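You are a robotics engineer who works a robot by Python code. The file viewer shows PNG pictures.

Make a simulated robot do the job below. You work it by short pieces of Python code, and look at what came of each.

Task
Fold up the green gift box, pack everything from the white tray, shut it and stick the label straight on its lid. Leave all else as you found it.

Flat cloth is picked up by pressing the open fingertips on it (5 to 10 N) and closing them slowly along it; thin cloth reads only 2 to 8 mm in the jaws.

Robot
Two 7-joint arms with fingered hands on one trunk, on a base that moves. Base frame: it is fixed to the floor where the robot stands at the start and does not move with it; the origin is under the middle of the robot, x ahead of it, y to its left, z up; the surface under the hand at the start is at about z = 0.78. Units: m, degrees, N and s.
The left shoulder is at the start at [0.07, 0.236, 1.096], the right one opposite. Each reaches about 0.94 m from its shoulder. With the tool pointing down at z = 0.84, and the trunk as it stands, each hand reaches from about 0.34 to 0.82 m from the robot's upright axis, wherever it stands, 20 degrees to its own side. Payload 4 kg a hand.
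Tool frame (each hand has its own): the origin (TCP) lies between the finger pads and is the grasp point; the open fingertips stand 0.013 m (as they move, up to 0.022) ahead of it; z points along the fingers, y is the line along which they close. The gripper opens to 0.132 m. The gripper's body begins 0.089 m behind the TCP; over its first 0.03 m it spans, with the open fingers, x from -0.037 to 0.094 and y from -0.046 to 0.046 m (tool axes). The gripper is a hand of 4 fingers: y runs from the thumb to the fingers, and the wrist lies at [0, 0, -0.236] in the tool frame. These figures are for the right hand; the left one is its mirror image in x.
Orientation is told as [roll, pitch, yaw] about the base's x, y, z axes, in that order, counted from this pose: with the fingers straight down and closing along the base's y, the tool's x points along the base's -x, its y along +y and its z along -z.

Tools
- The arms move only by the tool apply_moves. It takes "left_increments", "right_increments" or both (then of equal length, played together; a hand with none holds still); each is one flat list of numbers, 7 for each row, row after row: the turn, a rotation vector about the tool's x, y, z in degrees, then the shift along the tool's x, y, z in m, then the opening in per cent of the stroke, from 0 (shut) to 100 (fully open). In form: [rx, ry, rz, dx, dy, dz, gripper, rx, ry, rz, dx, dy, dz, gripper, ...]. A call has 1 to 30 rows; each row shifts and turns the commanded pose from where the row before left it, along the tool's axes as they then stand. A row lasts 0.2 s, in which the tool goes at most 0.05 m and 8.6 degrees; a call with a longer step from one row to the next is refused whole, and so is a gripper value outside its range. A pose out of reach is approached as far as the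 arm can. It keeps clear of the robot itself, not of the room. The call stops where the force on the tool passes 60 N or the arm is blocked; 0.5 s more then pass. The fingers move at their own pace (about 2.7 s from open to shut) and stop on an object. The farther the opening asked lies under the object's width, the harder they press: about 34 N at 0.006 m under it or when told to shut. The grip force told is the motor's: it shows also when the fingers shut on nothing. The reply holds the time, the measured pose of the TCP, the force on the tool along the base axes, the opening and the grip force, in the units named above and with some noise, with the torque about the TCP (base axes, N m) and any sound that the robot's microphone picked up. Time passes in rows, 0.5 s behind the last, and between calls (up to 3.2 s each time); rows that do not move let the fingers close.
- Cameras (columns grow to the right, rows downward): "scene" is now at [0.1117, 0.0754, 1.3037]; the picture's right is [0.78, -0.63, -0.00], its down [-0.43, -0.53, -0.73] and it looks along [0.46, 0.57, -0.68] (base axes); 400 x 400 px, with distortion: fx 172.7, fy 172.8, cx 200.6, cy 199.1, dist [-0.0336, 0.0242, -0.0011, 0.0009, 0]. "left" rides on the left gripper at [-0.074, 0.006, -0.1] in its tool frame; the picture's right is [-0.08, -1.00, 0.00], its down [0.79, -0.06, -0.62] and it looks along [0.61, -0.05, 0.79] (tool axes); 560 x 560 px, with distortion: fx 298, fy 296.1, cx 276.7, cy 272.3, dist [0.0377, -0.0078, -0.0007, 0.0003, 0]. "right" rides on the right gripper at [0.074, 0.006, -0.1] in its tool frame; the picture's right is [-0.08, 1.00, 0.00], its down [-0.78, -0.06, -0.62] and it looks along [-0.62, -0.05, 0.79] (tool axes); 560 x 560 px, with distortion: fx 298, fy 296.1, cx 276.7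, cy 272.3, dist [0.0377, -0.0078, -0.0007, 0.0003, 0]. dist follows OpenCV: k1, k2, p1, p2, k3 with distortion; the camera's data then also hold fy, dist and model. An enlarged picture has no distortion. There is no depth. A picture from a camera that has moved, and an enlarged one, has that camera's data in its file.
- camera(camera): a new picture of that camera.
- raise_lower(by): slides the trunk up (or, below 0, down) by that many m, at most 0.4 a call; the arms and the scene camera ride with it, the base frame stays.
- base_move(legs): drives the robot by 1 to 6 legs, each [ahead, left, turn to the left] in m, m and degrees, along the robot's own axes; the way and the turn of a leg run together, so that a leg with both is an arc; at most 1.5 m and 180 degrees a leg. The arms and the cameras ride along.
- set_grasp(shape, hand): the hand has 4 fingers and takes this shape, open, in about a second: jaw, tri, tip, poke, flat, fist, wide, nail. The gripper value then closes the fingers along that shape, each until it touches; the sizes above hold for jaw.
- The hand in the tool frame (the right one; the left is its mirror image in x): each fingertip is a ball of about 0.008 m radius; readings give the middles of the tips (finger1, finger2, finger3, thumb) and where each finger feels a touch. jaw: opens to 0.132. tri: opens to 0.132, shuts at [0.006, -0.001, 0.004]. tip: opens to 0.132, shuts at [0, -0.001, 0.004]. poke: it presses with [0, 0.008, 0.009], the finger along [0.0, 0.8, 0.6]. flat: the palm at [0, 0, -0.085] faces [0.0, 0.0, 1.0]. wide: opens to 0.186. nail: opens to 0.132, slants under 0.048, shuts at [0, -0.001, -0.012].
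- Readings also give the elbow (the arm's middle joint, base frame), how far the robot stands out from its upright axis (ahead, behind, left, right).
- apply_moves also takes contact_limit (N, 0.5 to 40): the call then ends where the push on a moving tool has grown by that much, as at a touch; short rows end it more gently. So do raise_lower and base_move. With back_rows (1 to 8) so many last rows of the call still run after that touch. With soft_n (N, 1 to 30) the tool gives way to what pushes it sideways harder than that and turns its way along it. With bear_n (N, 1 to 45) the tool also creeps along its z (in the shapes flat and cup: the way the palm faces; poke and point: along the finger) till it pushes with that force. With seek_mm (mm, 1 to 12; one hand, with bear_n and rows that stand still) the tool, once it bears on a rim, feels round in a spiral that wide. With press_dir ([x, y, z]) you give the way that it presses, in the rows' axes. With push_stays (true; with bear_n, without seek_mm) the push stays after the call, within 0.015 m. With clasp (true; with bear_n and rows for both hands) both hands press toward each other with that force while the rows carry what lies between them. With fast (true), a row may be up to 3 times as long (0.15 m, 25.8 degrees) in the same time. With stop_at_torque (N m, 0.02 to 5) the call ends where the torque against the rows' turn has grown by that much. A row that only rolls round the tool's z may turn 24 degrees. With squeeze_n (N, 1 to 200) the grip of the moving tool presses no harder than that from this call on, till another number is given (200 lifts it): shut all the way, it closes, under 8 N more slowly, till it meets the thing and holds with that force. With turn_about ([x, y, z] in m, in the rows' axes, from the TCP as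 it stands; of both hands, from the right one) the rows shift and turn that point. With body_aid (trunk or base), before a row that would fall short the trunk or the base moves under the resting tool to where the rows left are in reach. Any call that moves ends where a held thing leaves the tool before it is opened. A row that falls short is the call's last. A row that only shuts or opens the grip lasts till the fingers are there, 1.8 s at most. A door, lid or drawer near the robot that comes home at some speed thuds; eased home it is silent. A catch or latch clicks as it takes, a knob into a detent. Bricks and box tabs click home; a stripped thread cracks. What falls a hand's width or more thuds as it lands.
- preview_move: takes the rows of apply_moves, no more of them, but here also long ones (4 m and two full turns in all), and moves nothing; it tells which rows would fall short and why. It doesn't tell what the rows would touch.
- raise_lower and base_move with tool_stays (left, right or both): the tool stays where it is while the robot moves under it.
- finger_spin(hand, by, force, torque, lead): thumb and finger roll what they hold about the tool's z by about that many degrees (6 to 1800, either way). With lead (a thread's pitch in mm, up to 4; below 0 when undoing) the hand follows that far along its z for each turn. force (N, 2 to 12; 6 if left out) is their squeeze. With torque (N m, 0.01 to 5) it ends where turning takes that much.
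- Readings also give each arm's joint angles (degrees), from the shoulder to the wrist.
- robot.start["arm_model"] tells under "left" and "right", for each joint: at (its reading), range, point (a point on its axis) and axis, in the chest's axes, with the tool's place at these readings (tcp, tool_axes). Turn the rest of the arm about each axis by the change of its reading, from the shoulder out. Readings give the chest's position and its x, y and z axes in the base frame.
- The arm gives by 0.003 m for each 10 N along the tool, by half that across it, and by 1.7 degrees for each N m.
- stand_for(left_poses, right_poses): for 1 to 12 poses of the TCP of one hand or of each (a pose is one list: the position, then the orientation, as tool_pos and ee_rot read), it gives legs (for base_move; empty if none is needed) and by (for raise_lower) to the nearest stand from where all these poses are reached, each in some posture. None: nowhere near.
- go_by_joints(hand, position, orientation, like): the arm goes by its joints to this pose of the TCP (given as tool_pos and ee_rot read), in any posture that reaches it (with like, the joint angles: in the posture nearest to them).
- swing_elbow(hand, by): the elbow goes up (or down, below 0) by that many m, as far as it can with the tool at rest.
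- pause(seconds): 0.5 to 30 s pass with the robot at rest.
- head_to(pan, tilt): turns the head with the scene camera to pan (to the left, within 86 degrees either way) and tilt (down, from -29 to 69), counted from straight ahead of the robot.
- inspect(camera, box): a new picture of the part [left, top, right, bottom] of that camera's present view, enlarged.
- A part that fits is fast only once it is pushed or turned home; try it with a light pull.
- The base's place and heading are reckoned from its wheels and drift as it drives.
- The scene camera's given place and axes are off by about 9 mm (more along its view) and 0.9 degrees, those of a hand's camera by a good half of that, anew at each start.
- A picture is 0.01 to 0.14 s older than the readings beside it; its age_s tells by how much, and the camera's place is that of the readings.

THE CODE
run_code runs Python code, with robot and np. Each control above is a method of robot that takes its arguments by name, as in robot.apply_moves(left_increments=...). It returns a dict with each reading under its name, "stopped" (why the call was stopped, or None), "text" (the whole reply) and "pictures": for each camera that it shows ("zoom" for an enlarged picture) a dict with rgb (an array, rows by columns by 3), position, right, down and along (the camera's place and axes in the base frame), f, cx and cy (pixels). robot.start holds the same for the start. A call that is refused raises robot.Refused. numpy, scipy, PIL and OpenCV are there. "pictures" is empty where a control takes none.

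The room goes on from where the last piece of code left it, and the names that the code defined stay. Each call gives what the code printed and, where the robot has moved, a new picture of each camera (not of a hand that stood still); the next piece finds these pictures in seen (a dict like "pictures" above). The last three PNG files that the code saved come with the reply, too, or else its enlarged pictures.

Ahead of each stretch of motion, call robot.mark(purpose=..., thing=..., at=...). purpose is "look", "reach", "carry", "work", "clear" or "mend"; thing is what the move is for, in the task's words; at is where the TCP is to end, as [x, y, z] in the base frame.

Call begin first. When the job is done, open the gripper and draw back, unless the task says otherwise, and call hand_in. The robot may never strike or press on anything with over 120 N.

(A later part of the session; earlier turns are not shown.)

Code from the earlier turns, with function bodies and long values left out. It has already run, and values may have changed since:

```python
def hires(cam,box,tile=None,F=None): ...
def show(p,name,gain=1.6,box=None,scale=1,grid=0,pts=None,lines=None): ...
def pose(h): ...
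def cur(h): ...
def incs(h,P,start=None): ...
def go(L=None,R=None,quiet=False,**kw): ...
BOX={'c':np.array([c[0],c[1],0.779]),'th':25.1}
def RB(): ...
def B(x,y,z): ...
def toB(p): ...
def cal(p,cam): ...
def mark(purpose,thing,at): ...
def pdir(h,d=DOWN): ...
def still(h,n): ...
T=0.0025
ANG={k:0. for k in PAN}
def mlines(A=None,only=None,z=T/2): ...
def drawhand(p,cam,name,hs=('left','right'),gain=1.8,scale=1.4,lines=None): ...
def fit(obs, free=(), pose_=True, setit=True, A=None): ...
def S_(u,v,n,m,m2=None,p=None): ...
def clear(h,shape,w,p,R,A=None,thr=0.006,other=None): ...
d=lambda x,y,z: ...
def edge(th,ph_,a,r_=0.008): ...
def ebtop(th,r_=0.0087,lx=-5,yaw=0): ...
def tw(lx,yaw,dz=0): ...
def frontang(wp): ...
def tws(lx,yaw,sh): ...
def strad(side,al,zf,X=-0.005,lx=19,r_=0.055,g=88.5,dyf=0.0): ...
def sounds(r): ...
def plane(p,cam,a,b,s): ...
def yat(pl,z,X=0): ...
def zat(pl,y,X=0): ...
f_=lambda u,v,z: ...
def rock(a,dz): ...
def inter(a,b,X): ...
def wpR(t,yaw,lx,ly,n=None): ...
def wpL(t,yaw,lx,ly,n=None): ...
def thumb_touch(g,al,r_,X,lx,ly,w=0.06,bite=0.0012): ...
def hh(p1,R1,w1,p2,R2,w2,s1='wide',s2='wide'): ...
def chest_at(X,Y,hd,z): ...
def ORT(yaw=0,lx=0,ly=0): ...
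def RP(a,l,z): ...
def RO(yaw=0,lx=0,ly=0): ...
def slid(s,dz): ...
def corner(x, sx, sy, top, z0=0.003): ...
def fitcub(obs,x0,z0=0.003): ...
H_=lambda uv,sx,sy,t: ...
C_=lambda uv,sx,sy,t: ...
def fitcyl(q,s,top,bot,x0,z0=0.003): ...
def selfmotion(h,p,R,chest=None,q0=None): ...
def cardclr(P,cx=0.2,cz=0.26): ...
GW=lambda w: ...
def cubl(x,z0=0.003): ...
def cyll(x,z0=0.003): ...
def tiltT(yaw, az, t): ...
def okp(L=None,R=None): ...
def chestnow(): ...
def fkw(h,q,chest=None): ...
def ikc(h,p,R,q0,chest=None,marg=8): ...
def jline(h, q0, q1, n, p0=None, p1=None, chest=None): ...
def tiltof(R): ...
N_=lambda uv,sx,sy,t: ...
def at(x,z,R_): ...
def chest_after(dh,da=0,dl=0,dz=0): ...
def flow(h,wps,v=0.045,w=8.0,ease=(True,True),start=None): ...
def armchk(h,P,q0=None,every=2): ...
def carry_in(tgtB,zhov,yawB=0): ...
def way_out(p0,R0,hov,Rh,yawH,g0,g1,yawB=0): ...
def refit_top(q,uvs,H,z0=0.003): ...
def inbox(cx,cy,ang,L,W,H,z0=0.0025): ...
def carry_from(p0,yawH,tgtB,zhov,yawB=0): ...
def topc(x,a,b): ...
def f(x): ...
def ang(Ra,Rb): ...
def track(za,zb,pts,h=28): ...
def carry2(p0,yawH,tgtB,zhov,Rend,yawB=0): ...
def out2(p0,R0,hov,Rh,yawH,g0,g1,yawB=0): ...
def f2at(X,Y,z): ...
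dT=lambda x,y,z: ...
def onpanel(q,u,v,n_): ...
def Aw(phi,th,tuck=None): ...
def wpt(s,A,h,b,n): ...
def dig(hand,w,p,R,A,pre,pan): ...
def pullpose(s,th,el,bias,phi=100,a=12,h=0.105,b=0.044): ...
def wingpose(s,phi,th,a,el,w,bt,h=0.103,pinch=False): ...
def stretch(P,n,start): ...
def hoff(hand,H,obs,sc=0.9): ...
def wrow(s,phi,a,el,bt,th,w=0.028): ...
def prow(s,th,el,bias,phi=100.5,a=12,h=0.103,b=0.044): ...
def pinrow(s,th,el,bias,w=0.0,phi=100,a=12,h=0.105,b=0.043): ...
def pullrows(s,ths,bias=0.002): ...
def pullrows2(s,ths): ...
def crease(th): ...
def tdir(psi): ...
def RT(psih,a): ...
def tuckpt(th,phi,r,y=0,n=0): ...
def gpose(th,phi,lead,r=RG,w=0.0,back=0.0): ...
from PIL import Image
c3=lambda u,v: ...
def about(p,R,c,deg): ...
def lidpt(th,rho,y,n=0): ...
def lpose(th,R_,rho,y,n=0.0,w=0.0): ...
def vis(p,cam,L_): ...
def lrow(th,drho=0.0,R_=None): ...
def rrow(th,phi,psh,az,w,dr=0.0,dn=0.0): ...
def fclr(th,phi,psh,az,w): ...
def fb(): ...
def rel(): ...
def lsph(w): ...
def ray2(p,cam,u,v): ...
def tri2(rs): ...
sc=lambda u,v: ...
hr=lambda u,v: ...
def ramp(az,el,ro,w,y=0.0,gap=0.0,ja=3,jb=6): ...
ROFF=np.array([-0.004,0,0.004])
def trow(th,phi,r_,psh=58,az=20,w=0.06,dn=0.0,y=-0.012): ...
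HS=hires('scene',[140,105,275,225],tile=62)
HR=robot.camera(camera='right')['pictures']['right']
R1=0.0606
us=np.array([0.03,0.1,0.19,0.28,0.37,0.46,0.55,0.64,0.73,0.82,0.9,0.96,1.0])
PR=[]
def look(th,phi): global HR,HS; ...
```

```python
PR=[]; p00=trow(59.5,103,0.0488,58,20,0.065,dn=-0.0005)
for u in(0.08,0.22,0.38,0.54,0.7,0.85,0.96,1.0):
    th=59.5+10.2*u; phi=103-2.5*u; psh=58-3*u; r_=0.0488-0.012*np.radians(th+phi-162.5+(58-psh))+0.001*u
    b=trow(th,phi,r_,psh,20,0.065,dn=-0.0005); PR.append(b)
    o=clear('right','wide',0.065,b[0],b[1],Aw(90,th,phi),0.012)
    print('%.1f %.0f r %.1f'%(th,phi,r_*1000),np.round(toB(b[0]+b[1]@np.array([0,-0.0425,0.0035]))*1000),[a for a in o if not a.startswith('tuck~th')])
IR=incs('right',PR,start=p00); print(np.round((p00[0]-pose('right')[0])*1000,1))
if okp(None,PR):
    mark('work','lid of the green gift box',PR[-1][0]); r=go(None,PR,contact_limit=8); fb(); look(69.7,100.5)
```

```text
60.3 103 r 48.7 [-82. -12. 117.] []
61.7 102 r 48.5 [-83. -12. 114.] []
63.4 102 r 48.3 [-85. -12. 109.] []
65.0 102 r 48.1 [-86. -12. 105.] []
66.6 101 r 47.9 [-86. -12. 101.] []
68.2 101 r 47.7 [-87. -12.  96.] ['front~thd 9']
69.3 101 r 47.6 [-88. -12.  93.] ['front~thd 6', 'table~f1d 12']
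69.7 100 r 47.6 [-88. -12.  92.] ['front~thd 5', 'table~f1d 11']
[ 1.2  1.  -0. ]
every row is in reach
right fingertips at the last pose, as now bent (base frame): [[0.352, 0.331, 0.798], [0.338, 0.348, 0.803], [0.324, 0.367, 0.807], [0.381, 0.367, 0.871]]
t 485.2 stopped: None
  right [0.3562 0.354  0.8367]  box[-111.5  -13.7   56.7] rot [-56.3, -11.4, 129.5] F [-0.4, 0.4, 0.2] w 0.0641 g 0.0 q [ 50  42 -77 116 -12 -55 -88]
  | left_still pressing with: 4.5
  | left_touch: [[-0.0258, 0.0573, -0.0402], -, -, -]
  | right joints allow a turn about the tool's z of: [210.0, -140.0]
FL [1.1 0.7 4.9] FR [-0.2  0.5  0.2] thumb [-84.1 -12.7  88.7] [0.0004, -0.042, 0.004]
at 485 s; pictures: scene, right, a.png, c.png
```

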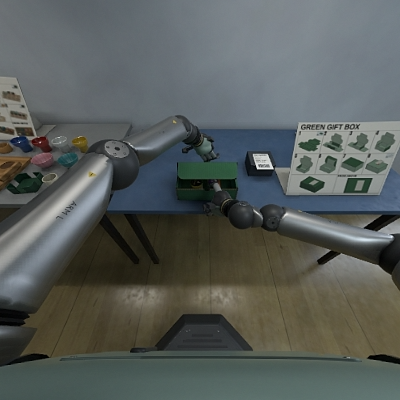

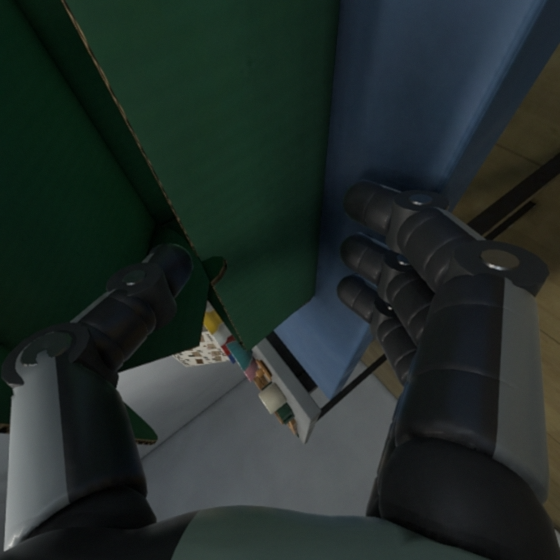

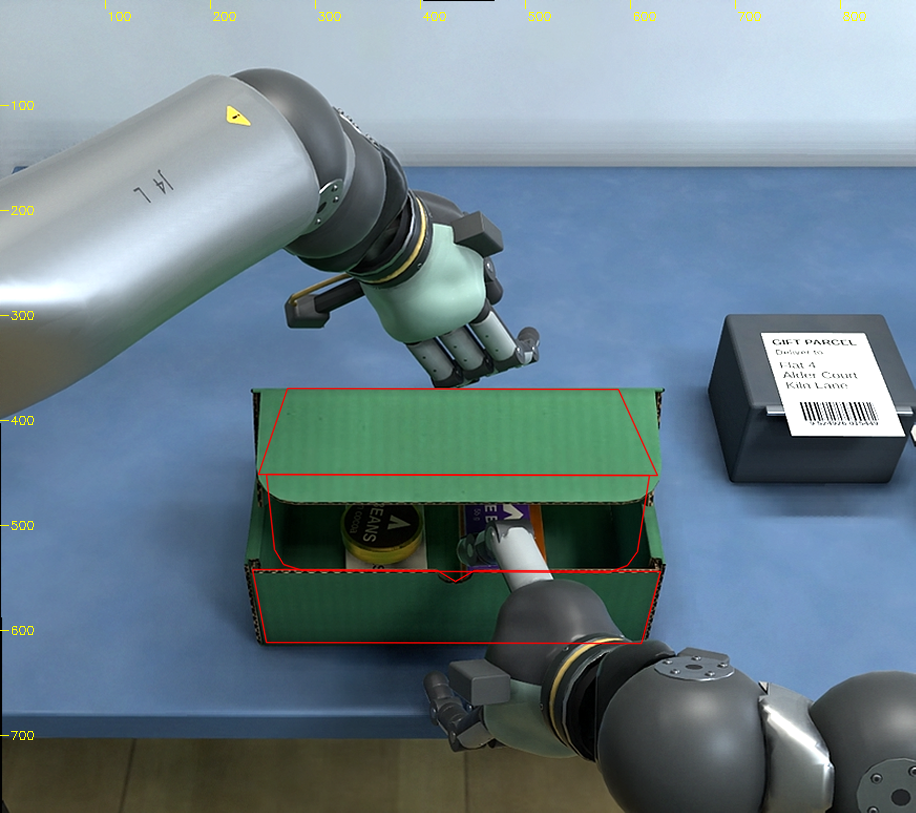

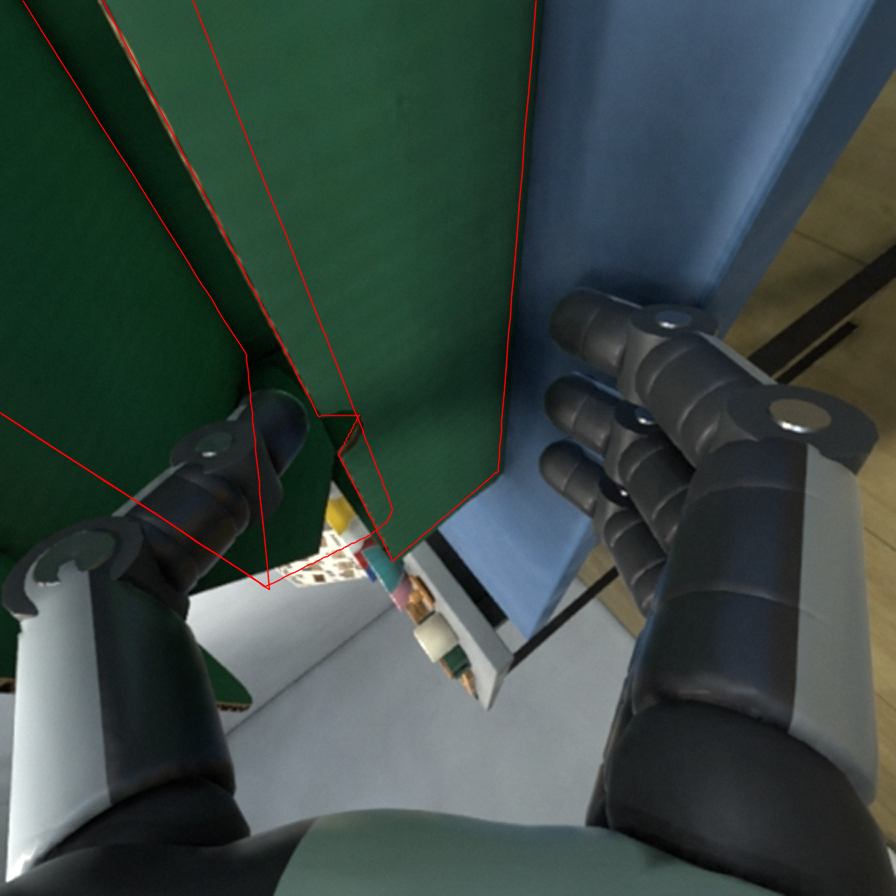

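```python
drawhand(HS,'scene','a.png',scale=1.05,hs=())
im=Image.open('a.png').crop((220,360,700,690)).resize((1440,990),Image.LANCZOS); im.save('b.png')
```

```text
at 485 s; pictures: a.png, b.png
```

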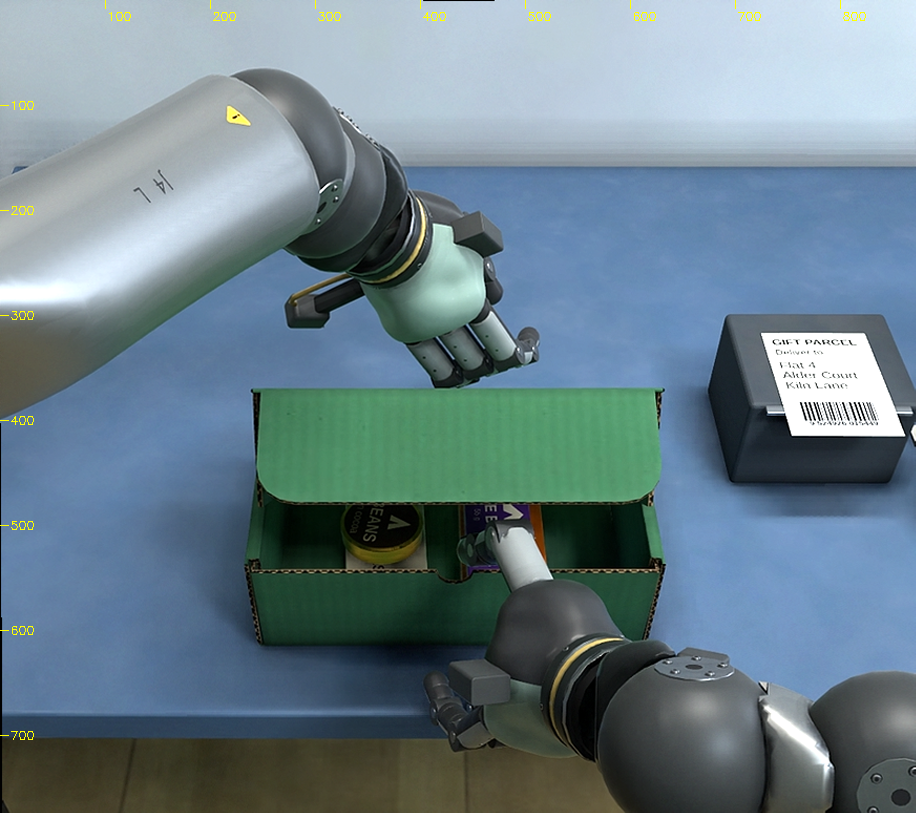

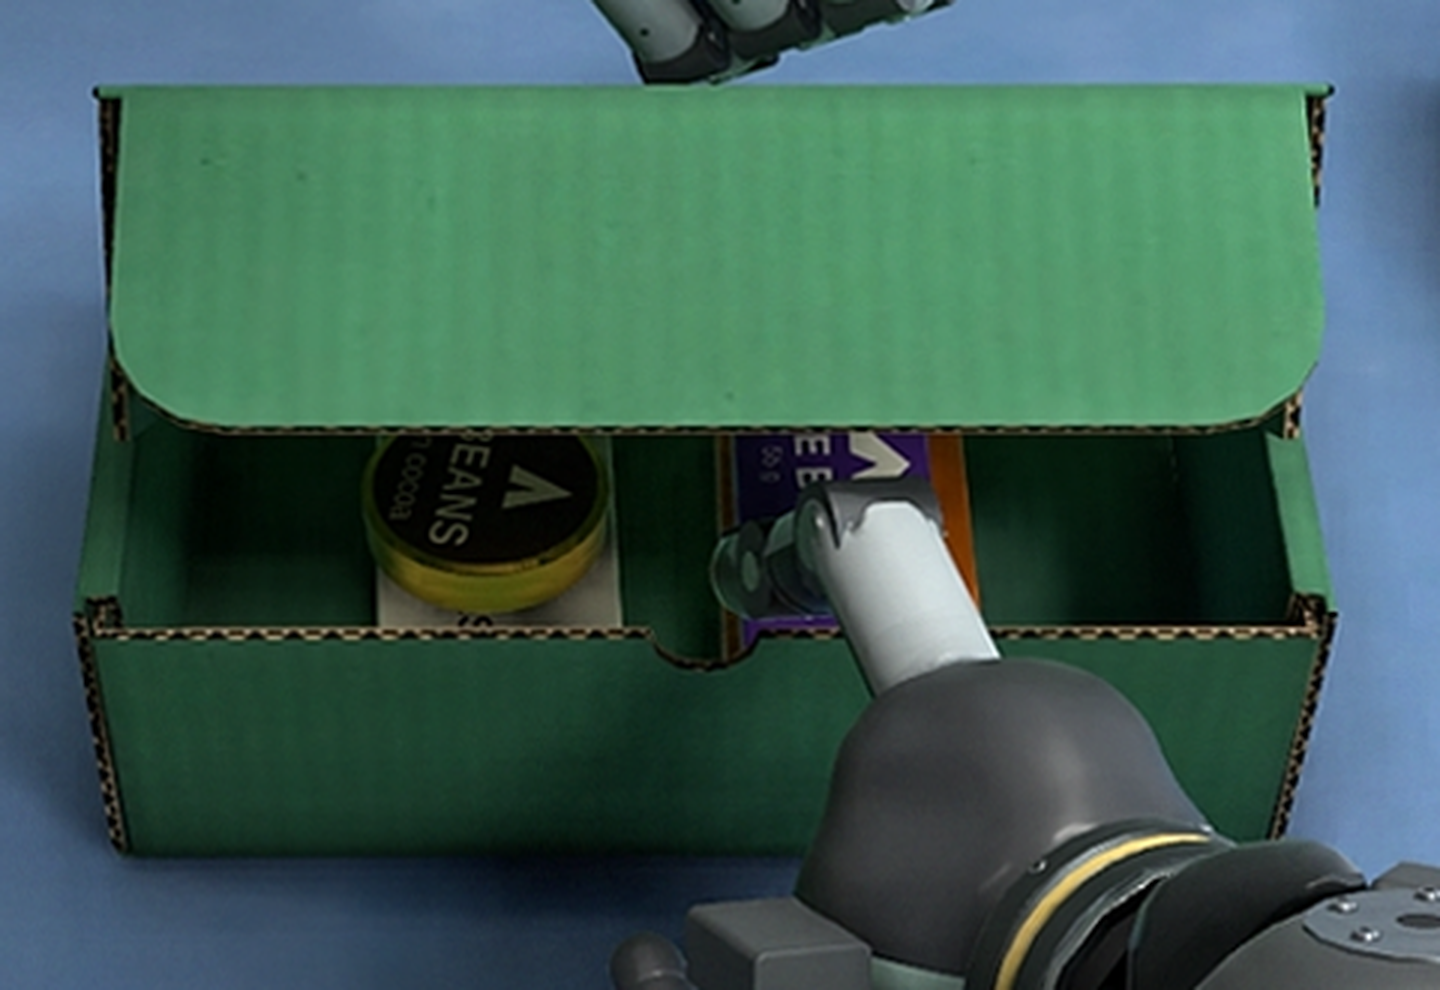

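```python
k=1.05; ANG.update(Aw(90,52,55))
obs=[S_(*c3(97,90),'lid',(0.321,0.1195,0)),S_(*c3(1331,88),'lid',(0.321,-0.1195,0)),
 S_(*c3(400,426),'tuck',(0.391,0.09,0),(0.391,-0.09,0)),S_(*c3(1100,426),'tuck',(0.391,0.09,0),(0.391,-0.09,0)),
 S_(*c3(200,627),'front',(-0.16,0.1,T),(-0.16,-0.1,T)),S_(*c3(1200,625),'front',(-0.16,0.1,T),(-0.16,-0.1,T)),S_(*c3(705,661),'front',(-0.149,0,T)),
 S_(*c3(200,854),'floor',(-0.0845,0.1,0.001),(-0.0845,-0.1,0.001)),S_(*c3(700,855),'floor',(-0.0845,0.1,0.001),(-0.0845,-0.1,0.001))]
x=fit(obs,free=('lid','tuck'),setit=True); TH1=x[3]-90+ANG['back']; PH1=x[4]; print(TH1,PH1,np.round(tuckpt(TH1,PH1,0.07)*1000,1))
pl0,Rl0,gl=cur('left'); KT=np.array([-0.026,0.056,-0.0397]); cp=toB(pl0+Rl0@KT); t_,n_=tdir(TH1); h0=lidpt(TH1,0,0); print('knuckle',np.round(cp*1000,1),(cp-h0)@t_,(cp-h0)@n_)
nmL,CL,radL=lsph(0.0253); radL=radL.copy()
for i in(3,13,23): radL[i]+=0.002
CL=np.vstack([CL,KT,KT+[0.023,0,0]]); radL=np.r_[radL,0,0]; nmL=nmL+['kn1','kn2']
def lrow2(th,rho,gap=0.0,R_=None,y=-0.005):
    R_=Rl0 if R_ is None else R_; nW=RB()@tdir(th)[1]
    hg=(CL@R_.T)@nW-radL; j=int(np.argmin(hg)); p_=B(*lidpt(th,rho,y))-R_@KT
    p_=p_+nW*((R_@KT)@nW-hg[j]+gap); cj=toB(p_+R_@CL[j])
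    return (p_,R_,gl),nmL[j],(cj-lidpt(th,0,0))@tdir(th)[0],cj[1]
for th in(52,56,60,65,71,80,91):
    for el in(46,):
        b,nj,rj,yj=lrow2(th,0.08); print(th,nj,round(rj,3),round(yj,3),np.round(toB(b[0])*1000))
```

```text
moved [-0.3  0.5] turned 0.4 table [ 143. -428.] 0.7 {'lid': 53.3, 'tuck': 56.6} res [3.1, 3.4, 0.1, 0.1, 0.1, 0.3, 0.2, 0.4, 0.6]
52.6631008670416 56.56686730735276 [-109.7    0.   152.2]
knuckle [73.5  0.9 86.1] 0.013771817257205998 -0.0011747973806620327
52 kn1 0.08 -0.005 [ 86. -39. 140.]
56 kn1 0.08 -0.005 [ 83. -39. 136.]
60 f1m 0.05 -0.017 [ 80. -39. 132.]
65 f1m 0.049 -0.017 [ 78. -39. 128.]
71 f1m 0.048 -0.017 [ 76. -39. 124.]
80 f1m 0.048 -0.017 [ 72. -39. 117.]
91 f1d 0.028 -0.023 [ 68. -39. 111.]
at 485 s; pictures: none, as the robot has not moved
```

```python
pr0,Rr0,gr=cur('right'); Rt=RT(58,20); tho=np.array([0,-0.0425,0.0035])
tw=lambda x_,z_,R_=Rt:(B(x_,-0.012,z_)-R_@tho,R_,GW(0.065))
b0=trow(TH1,PH1,0.058,58,20,0.065,dn=0.002); print(np.round(toB(b0[0]+Rt@tho)*1000))
PR1=flow('right',[tw(-0.118,0.103),tw(-0.138,0.140),tw(-0.130,0.170),b0],v=0.028,ease=(True,False))
n=len(PR1); PL1=[]
r0_=(cp-h0)@tdir(TH1)[0]
for i in range(n):
    u=0.5-0.5*np.cos(np.pi*(i+1)/n); PL1.append(lrow2(TH1,r0_+(0.08-r0_)*u,gap=-0.0005,y=0.001-0.006*u)[0])
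print(n,np.round((PL1[0][0]-pl0)*1000,1))
for i,b in enumerate(PR1):
    print(i,np.round(toB(b[0]+b[1]@tho)*1000),clear('right','wide',0.065,b[0],b[1],Aw(90,TH1,PH1),0.010),clear('right','wide',0.065,b[0]-d(*ROFF),b[1],Aw(90,TH1,PH1),0.010))
PR2=[];PL2=[]
for u in(0.06,0.16,0.28,0.40,0.52,0.64,0.76,0.88,0.96,1.0):
    th=TH1+(60.5-TH1)*u; phi=PH1+(103-PH1)*u; r_=0.058-0.0105*u
    PR2.append(trow(th,phi,r_,58,20,0.065,dn=-0.0005*u)); PL2.append(lrow2(th,0.08,gap=-0.0005-0.001*min(3*u,1))[0])
    print(round(th,1),round(phi),[a for a in clear('right','wide',0.065,PR2[-1][0],Rt,Aw(90,th,phi),0.010) if not a.startswith('tuck~th')],[a for a in clear('left','wide',0.025,PL2[-1][0],Rl0,Aw(90,th,phi),0.010) if '~f' not in a])
print(okp(PL1+PL2,PR1+PR2))
```

```text
[-106.  -12.  171.]
6 [-2.7 -1.5  3.2]
0 [-100.  -12.   93.] ['front~thd 9'] ['front~thd 3', 'table~f1d 7']
1 [-121.  -12.  106.] [] []
2 [-134.  -12.  125.] [] []
3 [-137.  -12.  148.] [] []
4 [-130.  -12.  170.] [] []
5 [-106.  -12.  171.] ['tuck~thd 6'] ['tuck~thd 1']
53.1 59 [] []
53.9 64 [] []
54.9 70 [] []
55.8 75 [] []
56.7 81 [] []
57.7 86 [] []
58.6 92 [] []
59.6 97 [] []
60.2 101 [] []
60.5 103 [] []
every row is in reach
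left fingertips at the last pose, as now bent (base frame): [[0.525, 0.415, 0.881], [0.531, 0.396, 0.893], [0.535, 0.376, 0.903], [0.56, 0.416, 0.917]]
right fingertips at the last pose, as now bent (base frame): [[0.358, 0.334, 0.825], [0.343, 0.351, 0.829], [0.329, 0.369, 0.832], [0.383, 0.368, 0.899]]
True
at 485 s; pictures: scene
```

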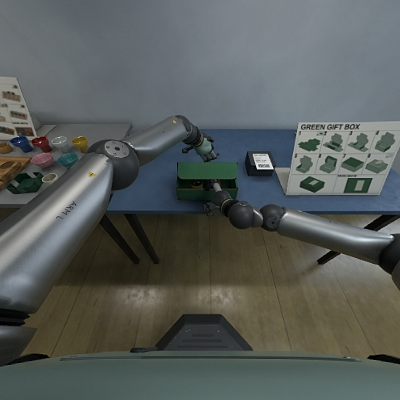

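```python
PR1=flow('right',[tw(-0.118,0.103),tw(-0.141,0.140),tw(-0.136,0.172),tw(-0.118,0.182),b0],v=0.024,ease=(True,True))
n=len(PR1); PL1=[]
for i in range(n):
    u=0.5-0.5*np.cos(np.pi*(i+1)/n); PL1.append(lrow2(TH1,r0_+(0.08-r0_)*u,gap=-0.0003,y=0.001-0.006*u)[0])
# the commanded left pose lies about 1.5 mm deeper than the measured one after the steady push
nW=RB()@tdir(TH1)[1]; PL1=[(a+nW*0.001,b,c_) for a,b,c_ in PL1]
if okp(PL1,PR1):
    mark('mend','tuck flap and lid of the gift box',PR1[-1][0]); r=go(PL1,PR1); fb()
    print(np.round((pose('left')[0]-lrow2(TH1,0.08)[0][0])@nW*1000,1))
look(TH1,PH1)
```

```text
every row is in reach
left fingertips at the last pose, as now bent (base frame): [[0.531, 0.417, 0.891], [0.537, 0.399, 0.903], [0.541, 0.378, 0.913], [0.566, 0.418, 0.927]]
right fingertips at the last pose, as now bent (base frame): [[0.335, 0.325, 0.878], [0.321, 0.342, 0.882], [0.307, 0.36, 0.886], [0.36, 0.358, 0.952]]
t 488.0 stopped: None
  left [0.5496 0.4084 0.9178]  box[ 87.8 -39.9 137.8] rot [-35.9, 27.6, 104.0] F [-0.4, 0.3, 0.5] w 0.0253 g 0.2 q [  98    8 -114   58  -30    7  -29]
  right [0.3374 0.3476 0.9187]  box[-131.1  -11.8  138.7] rot [-59.3, -10.5, 130.2] F [0.6, 0.4, 0.3] w 0.0642 g 0.1 q [ 49  41 -63 126 -34 -62 -76]
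  | left joints allow a turn about the tool's z of: [170.0, -320.0]
  | right joints allow a turn about the tool's z of: [210.0, -150.0]
FL [-0.2  0.4  0.5] FR [0.7 0.1 0.3] thumb [-105.4  -10.9  172.1] [0.0004, -0.042, 0.004]
0.1
at 488 s; pictures: scene, right, left, a.png, c.png
```

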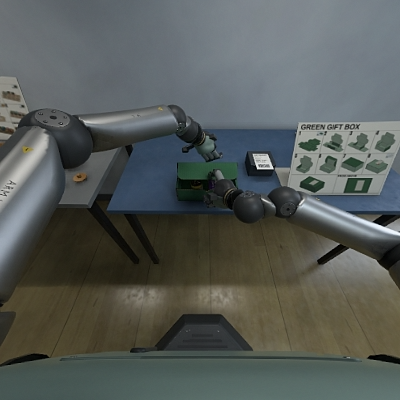

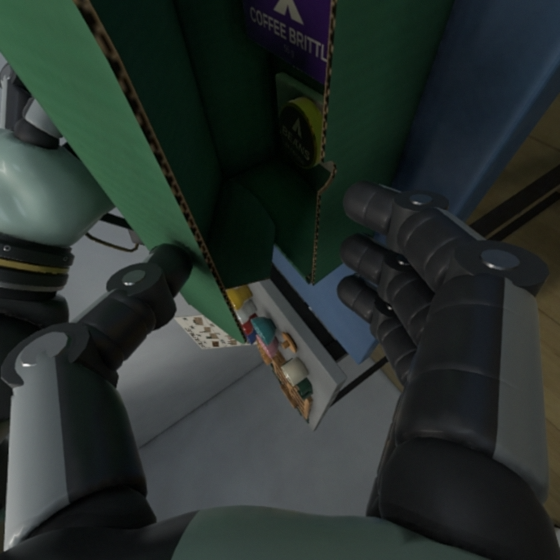

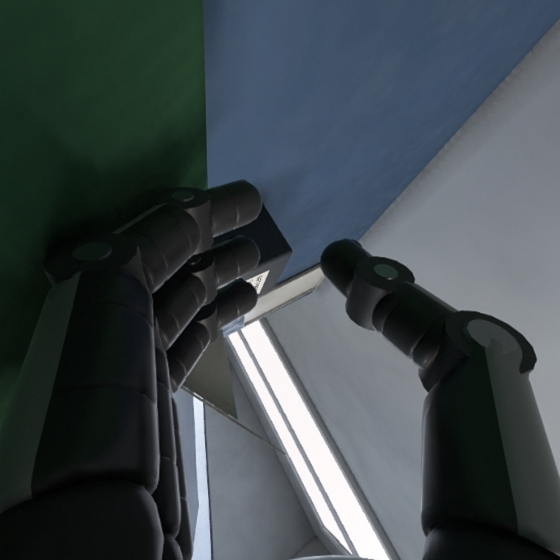

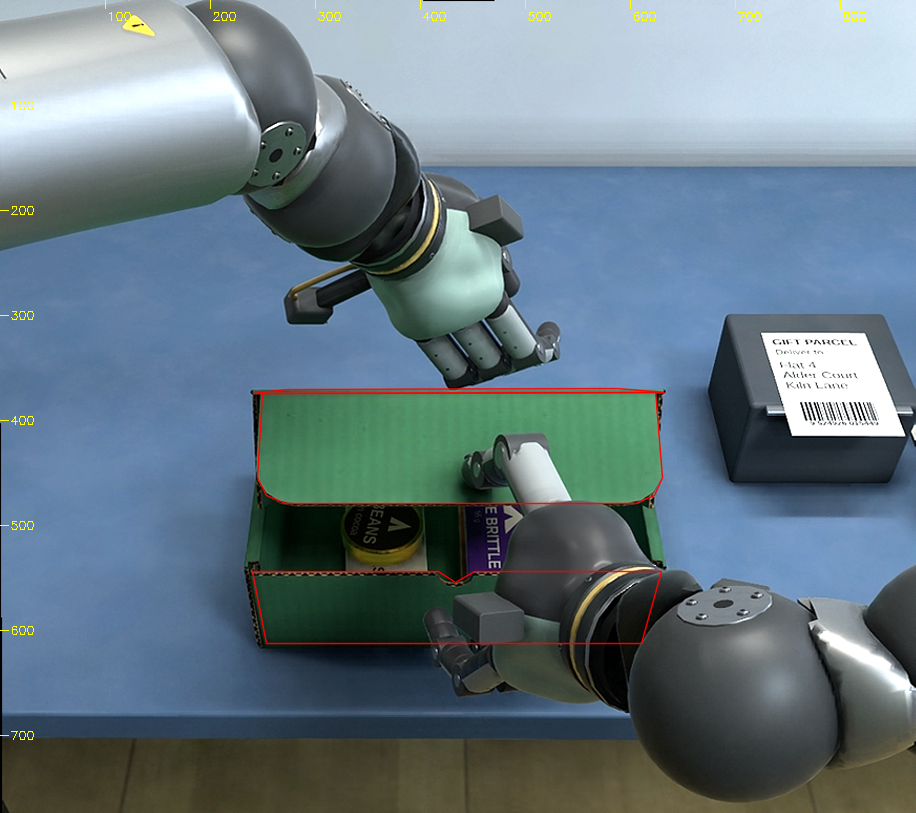

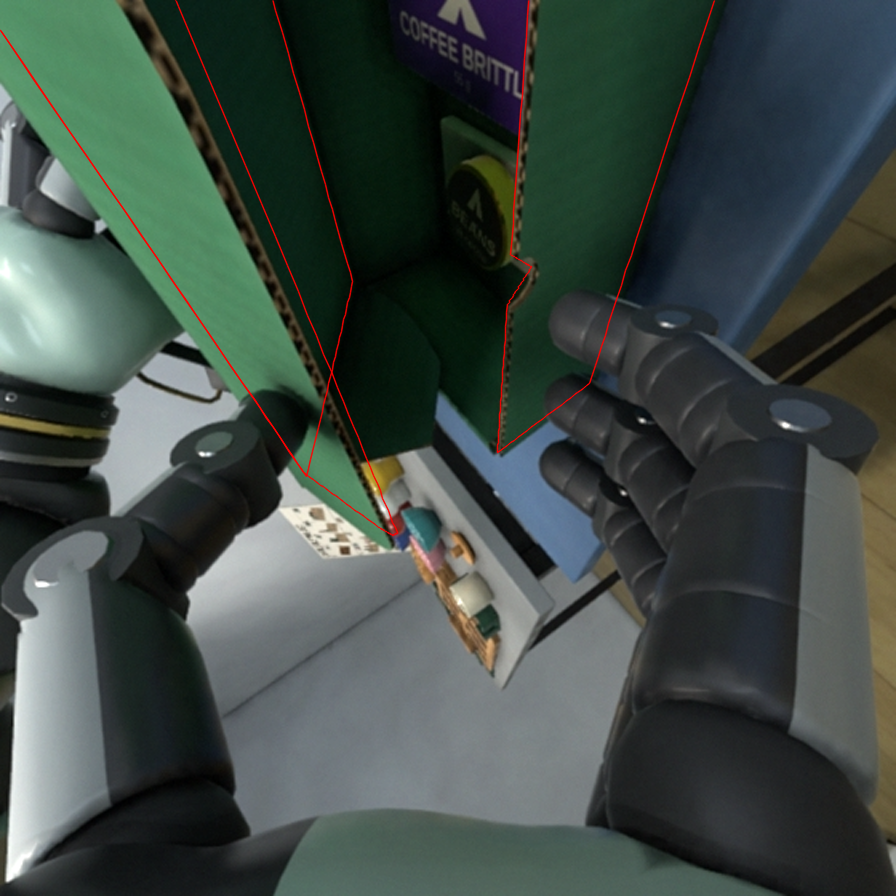

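```python
sh=d(-0.0015,0,0)
PR2s=[(a+sh,b,c_) for a,b,c_ in PR2]; PL2s=[(a+sh,b,c_) for a,b,c_ in PL2]
BOX['c']=BOX['c']+sh
if okp(PL2s,PR2s):
    mark('work','tuck flap and lid of the gift box',PR2s[-1][0]); r=go(PL2s,PR2s,contact_limit=15); fb()
look(60.5,103)
```

```text
every row is in reach
left fingertips at the last pose, as now bent (base frame): [[0.522, 0.416, 0.885], [0.527, 0.396, 0.896], [0.532, 0.376, 0.906], [0.556, 0.416, 0.919]]
right fingertips at the last pose, as now bent (base frame): [[0.357, 0.332, 0.823], [0.342, 0.349, 0.827], [0.328, 0.367, 0.831], [0.381, 0.366, 0.897]]
t 491.1 stopped: None
  left [0.539  0.4065 0.9111]  box[ 78.8 -37.5 131.1] rot [-35.2, 27.2, 104.2] F [1.8, 1.5, 1.8] w 0.0254 g 0.1 q [  98    9 -114   60  -30    6  -29]
  right [0.3577 0.353  0.864 ]  box[-108.9  -14.9   84. ] rot [-59.9, -10.2, 130.4] F [-2.7, -1.2, 1.9] w 0.0651 g 0.1 q [ 49  42 -75 119  -7 -56 -95]
  | left_touch: [[-0.0253, 0.0432, -0.0066], -, -, -]
  | right_touch: [-, -, -, [0.0059, -0.0464, 0.0137]]
  | left joints allow a turn about the tool's z of: [170.0, -310.0]
  | right joints allow a turn about the tool's z of: [210.0, -140.0]
FL [2.2 0.7 1.8] FR [-3.  -0.   1.9] thumb [-83.5 -13.9 117.7] [0.0004, -0.042, 0.004]
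at 491 s; pictures: scene, right, left, a.png, c.png
```

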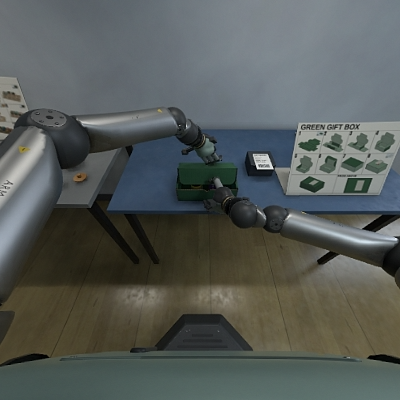

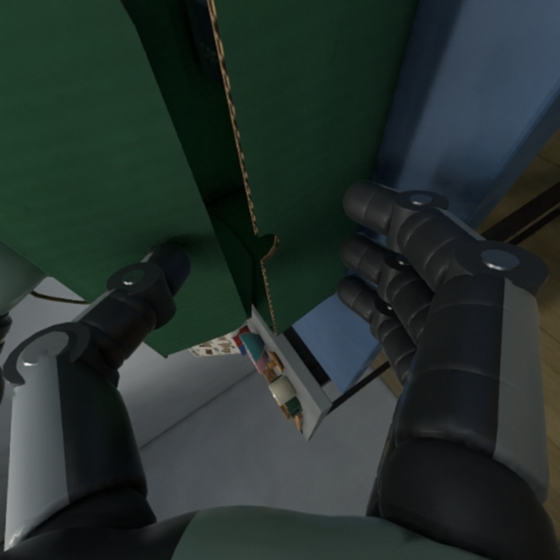

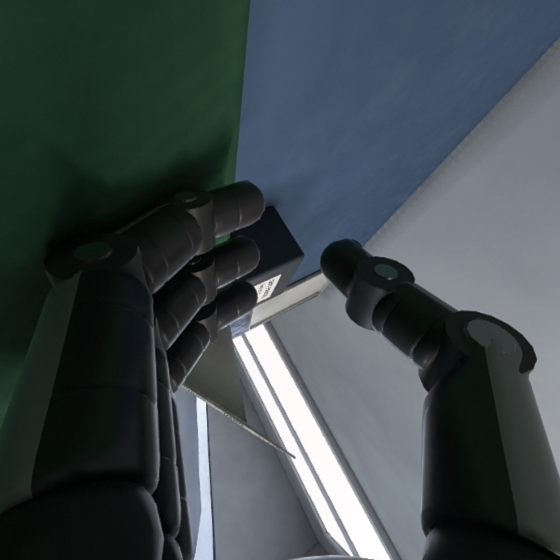

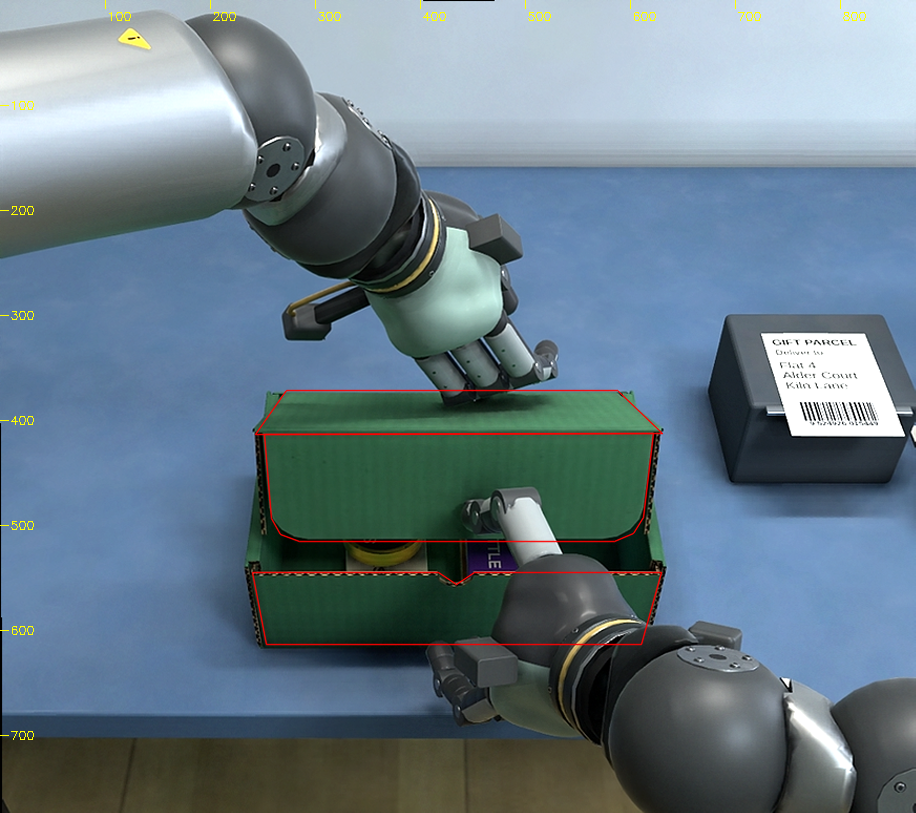

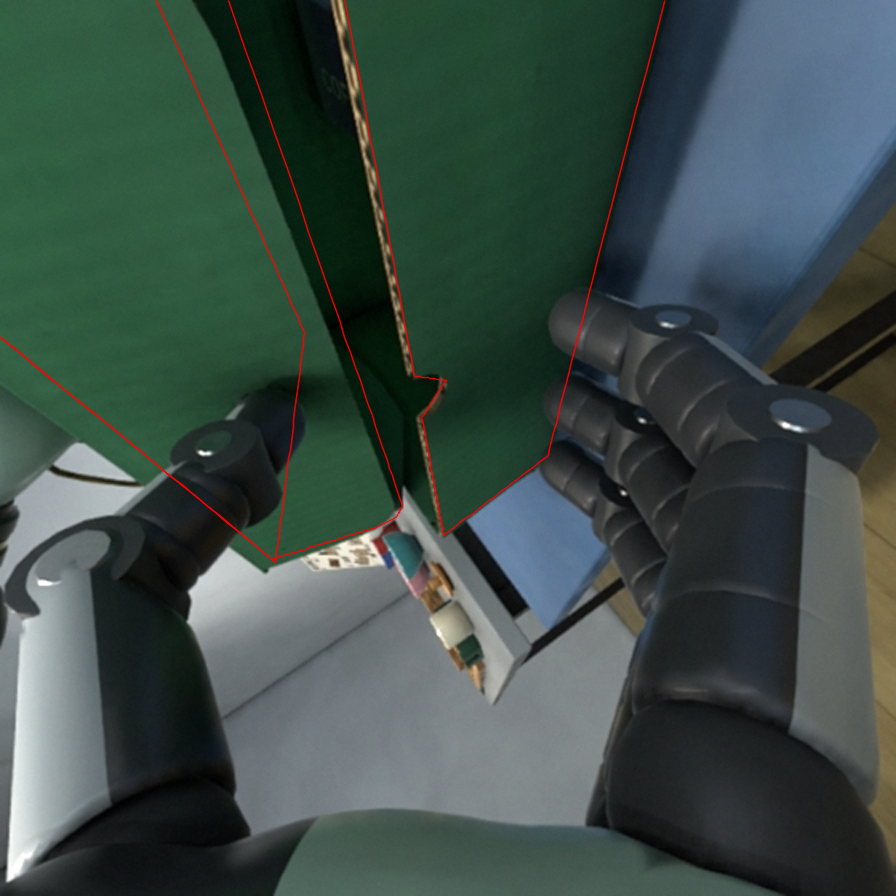

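```python
pl0,Rl0,gl=cur('left'); KT2=np.array([-0.0253,0.0432,-0.0066]); cp2=pl0+Rl0@KT2; HG=B(0.0844,0,0.0776); print(np.round(toB(cp2)*1000,1))
def lrow3(dth,extra=0.0,th0=60.0):
    c_,_=about(cp2,np.eye(3),HG,dth); return (c_-RB()@tdir(th0+dth)[1]*extra-Rl0@KT2,Rl0,gl)
pr0=pose('right')[0]; p00=trow(60.5,103,0.0475,58,20,0.065,dn=-0.0005); dd=pr0-p00[0]; print(np.round(dd*1000,1))
PR=[];PL=[]
for u in(0.06,0.2,0.36,0.52,0.68,0.84,0.95,1.0):
    th=60.5+10.5*u; phi=103-1.5*u; psh=58-3*u; r_=0.0475-0.005*u
    b=trow(th,phi,r_,psh,20,0.065,dn=-0.0005); b=(b[0]+dd*0.5,b[1],b[2]); PR.append(b); PL.append(lrow3(11*u,0.0012*min(4*u,1)))
    print('%.1f'%th,np.round(toB(b[0]+b[1]@tho)*1000),[a for a in clear('right','wide',0.065,b[0],b[1],Aw(90,th,phi),0.010) if not a.startswith('tuck~th')])
if okp(PL,PR):
    mark('work','lid of the green gift box',PL[-1][0]); r=go(PL,PR,contact_limit=14); fb(); look(71,101.5)
```

```text
[ 42.4 -17.9 102.2]
[-0.7 -2.2  0.3]
61.1 [-83. -13. 117.] []
62.6 [-84. -13. 113.] []
64.3 [-85. -13. 109.] []
66.0 [-86. -13. 105.] []
67.6 [-86. -13. 101.] []
69.3 [-87. -13.  97.] []
70.5 [-87. -13.  95.] ['front~thd 8']
71.0 [-87. -13.  93.] ['front~thd 6']
every row is in reach
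left fingertips at the last pose, as now bent (base frame): [[0.519, 0.415, 0.876], [0.523, 0.395, 0.886], [0.528, 0.374, 0.896], [0.552, 0.414, 0.909]]
right fingertips at the last pose, as now bent (base frame): [[0.349, 0.33, 0.8], [0.335, 0.347, 0.804], [0.321, 0.365, 0.808], [0.378, 0.365, 0.872]]
t 493.2 stopped: None
  left [0.5348 0.4036 0.9029]  box[ 73.8 -38.5 122.9] rot [-35.0, 27.1, 104.3] F [2.2, 0.3, 8.3] w 0.0253 g 0.2 q [  97    9 -114   61  -30    5  -29]
  right [0.3519 0.3531 0.8393]  box[-114.1  -12.5   59.3] rot [-56.5, -11.4, 130.1] F [-4.0, -0.4, -0.2] w 0.0634 g 0.0 q [ 47  42 -74 117 -12 -54 -91]
  | left_touch: [[-0.0259, 0.0412, -0.0059], -, -, -]
  | right_touch: [-, -, -, [0.0061, -0.0466, 0.0134]]
  | left joints allow a turn about the tool's z of: [170.0, -310.0]
  | right joints allow a turn about the tool's z of: [210.0, -140.0]
FL [ 2.1 -0.6  8.3] FR [-3.8  1.2 -0.2] thumb [-87.3 -11.4  90.8] [0.0003, -0.0412, 0.0039]
at 493 s; pictures: scene, right, left, a.png, c.png
```

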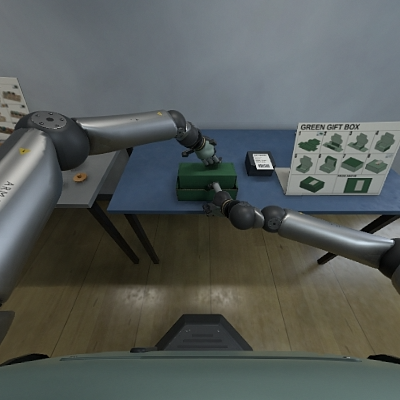

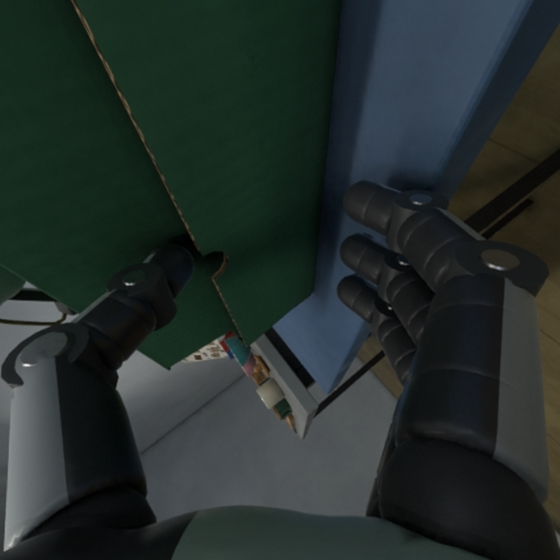

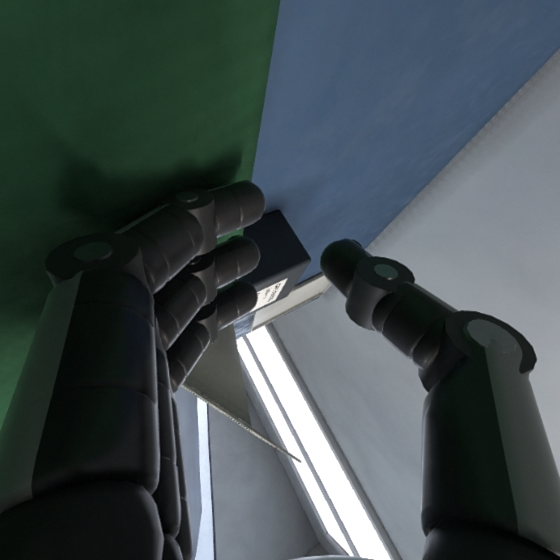

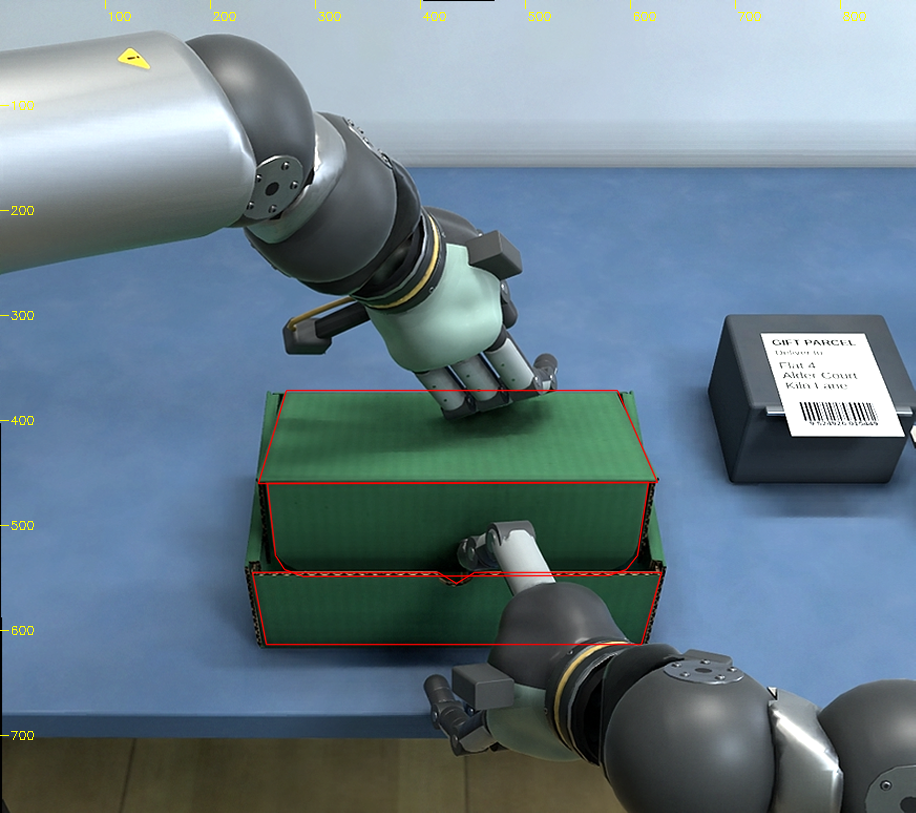

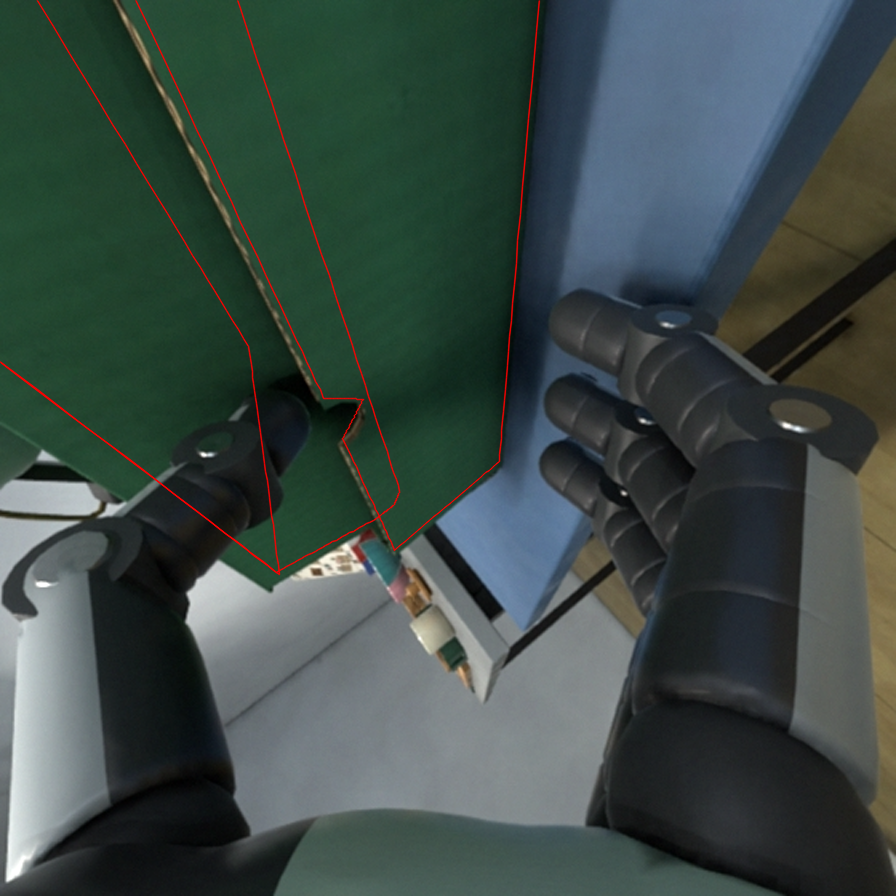

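```python
pl0,Rl0,gl=cur('left'); pr0,Rr0,gr=cur('right')
ds=np.array([1.5,4,7,10,13,16,18.5,20.5,22.5,24.5,26.5]); PL=[];PR=[]
for i,a_ in enumerate(ds):
    p_,R_=about(pl0,Rl0,HG,a_); PL.append((p_,R_,gl))
    f_=[0.002,0.006,0.011,0.016,0.021,0.026,0.030,0.033,0.035,0.036,0.036][i]; PR.append((pr0+d(-f_,-0.3*f_,0.55*f_),Rr0,gr))
print([a for a in clear('left','wide',0.025,*PL[-3][:2],Aw(90,92,90),0.015)])
if okp(PL,PR):
    mark('work','lid of the green gift box',PL[-3][0]); r=go(PL,PR,contact_limit=15); fb()
    print(np.round(toB(pose('left')[0]+pose('left')[1]@KT2)*1000,1)); look(90,90)
```

```text
['lid~f1m -0']
every row is in reach
left fingertips at the last pose, as now bent (base frame): [[0.513, 0.412, 0.864], [0.513, 0.391, 0.871], [0.514, 0.369, 0.878], [0.53, 0.405, 0.907]]
right fingertips at the last pose, as now bent (base frame): [[0.321, 0.306, 0.82], [0.306, 0.323, 0.824], [0.292, 0.341, 0.828], [0.348, 0.34, 0.892]]
t 496.8 stopped: None
  left [0.5145 0.3961 0.8987]  box[ 52.2 -37.3 118.7] rot [-63.0, 20.1, 92.8] F [-4.5, -0.1, 16.9] w 0.0249 g 0.0 q [  94   17 -123   82   -3  -28  -42]
  right [0.3251 0.3291 0.8597]  box[-148.3  -24.    79.7] rot [-56.4, -11.4, 129.9] F [-0.1, 0.8, 0.2] w 0.0652 g 0.0 q [ 46  45 -72 125 -15 -58 -87]
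  | left_touch: [[-0.0256, 0.0403, -0.0068], -, -, -]
  | left joints allow a turn about the tool's z of: [150.0, -290.0]
  | right joints allow a turn about the tool's z of: [220.0, -140.0]
FL [-4.2  1.7 16.9] FR [0.2 0.8 0.2] thumb [-120.1  -22.8  112.2] [0.0004, -0.0428, 0.0044]
[ 32.4 -17.6  76.7]
at 497 s; pictures: scene, right, left, a.png, c.png
```

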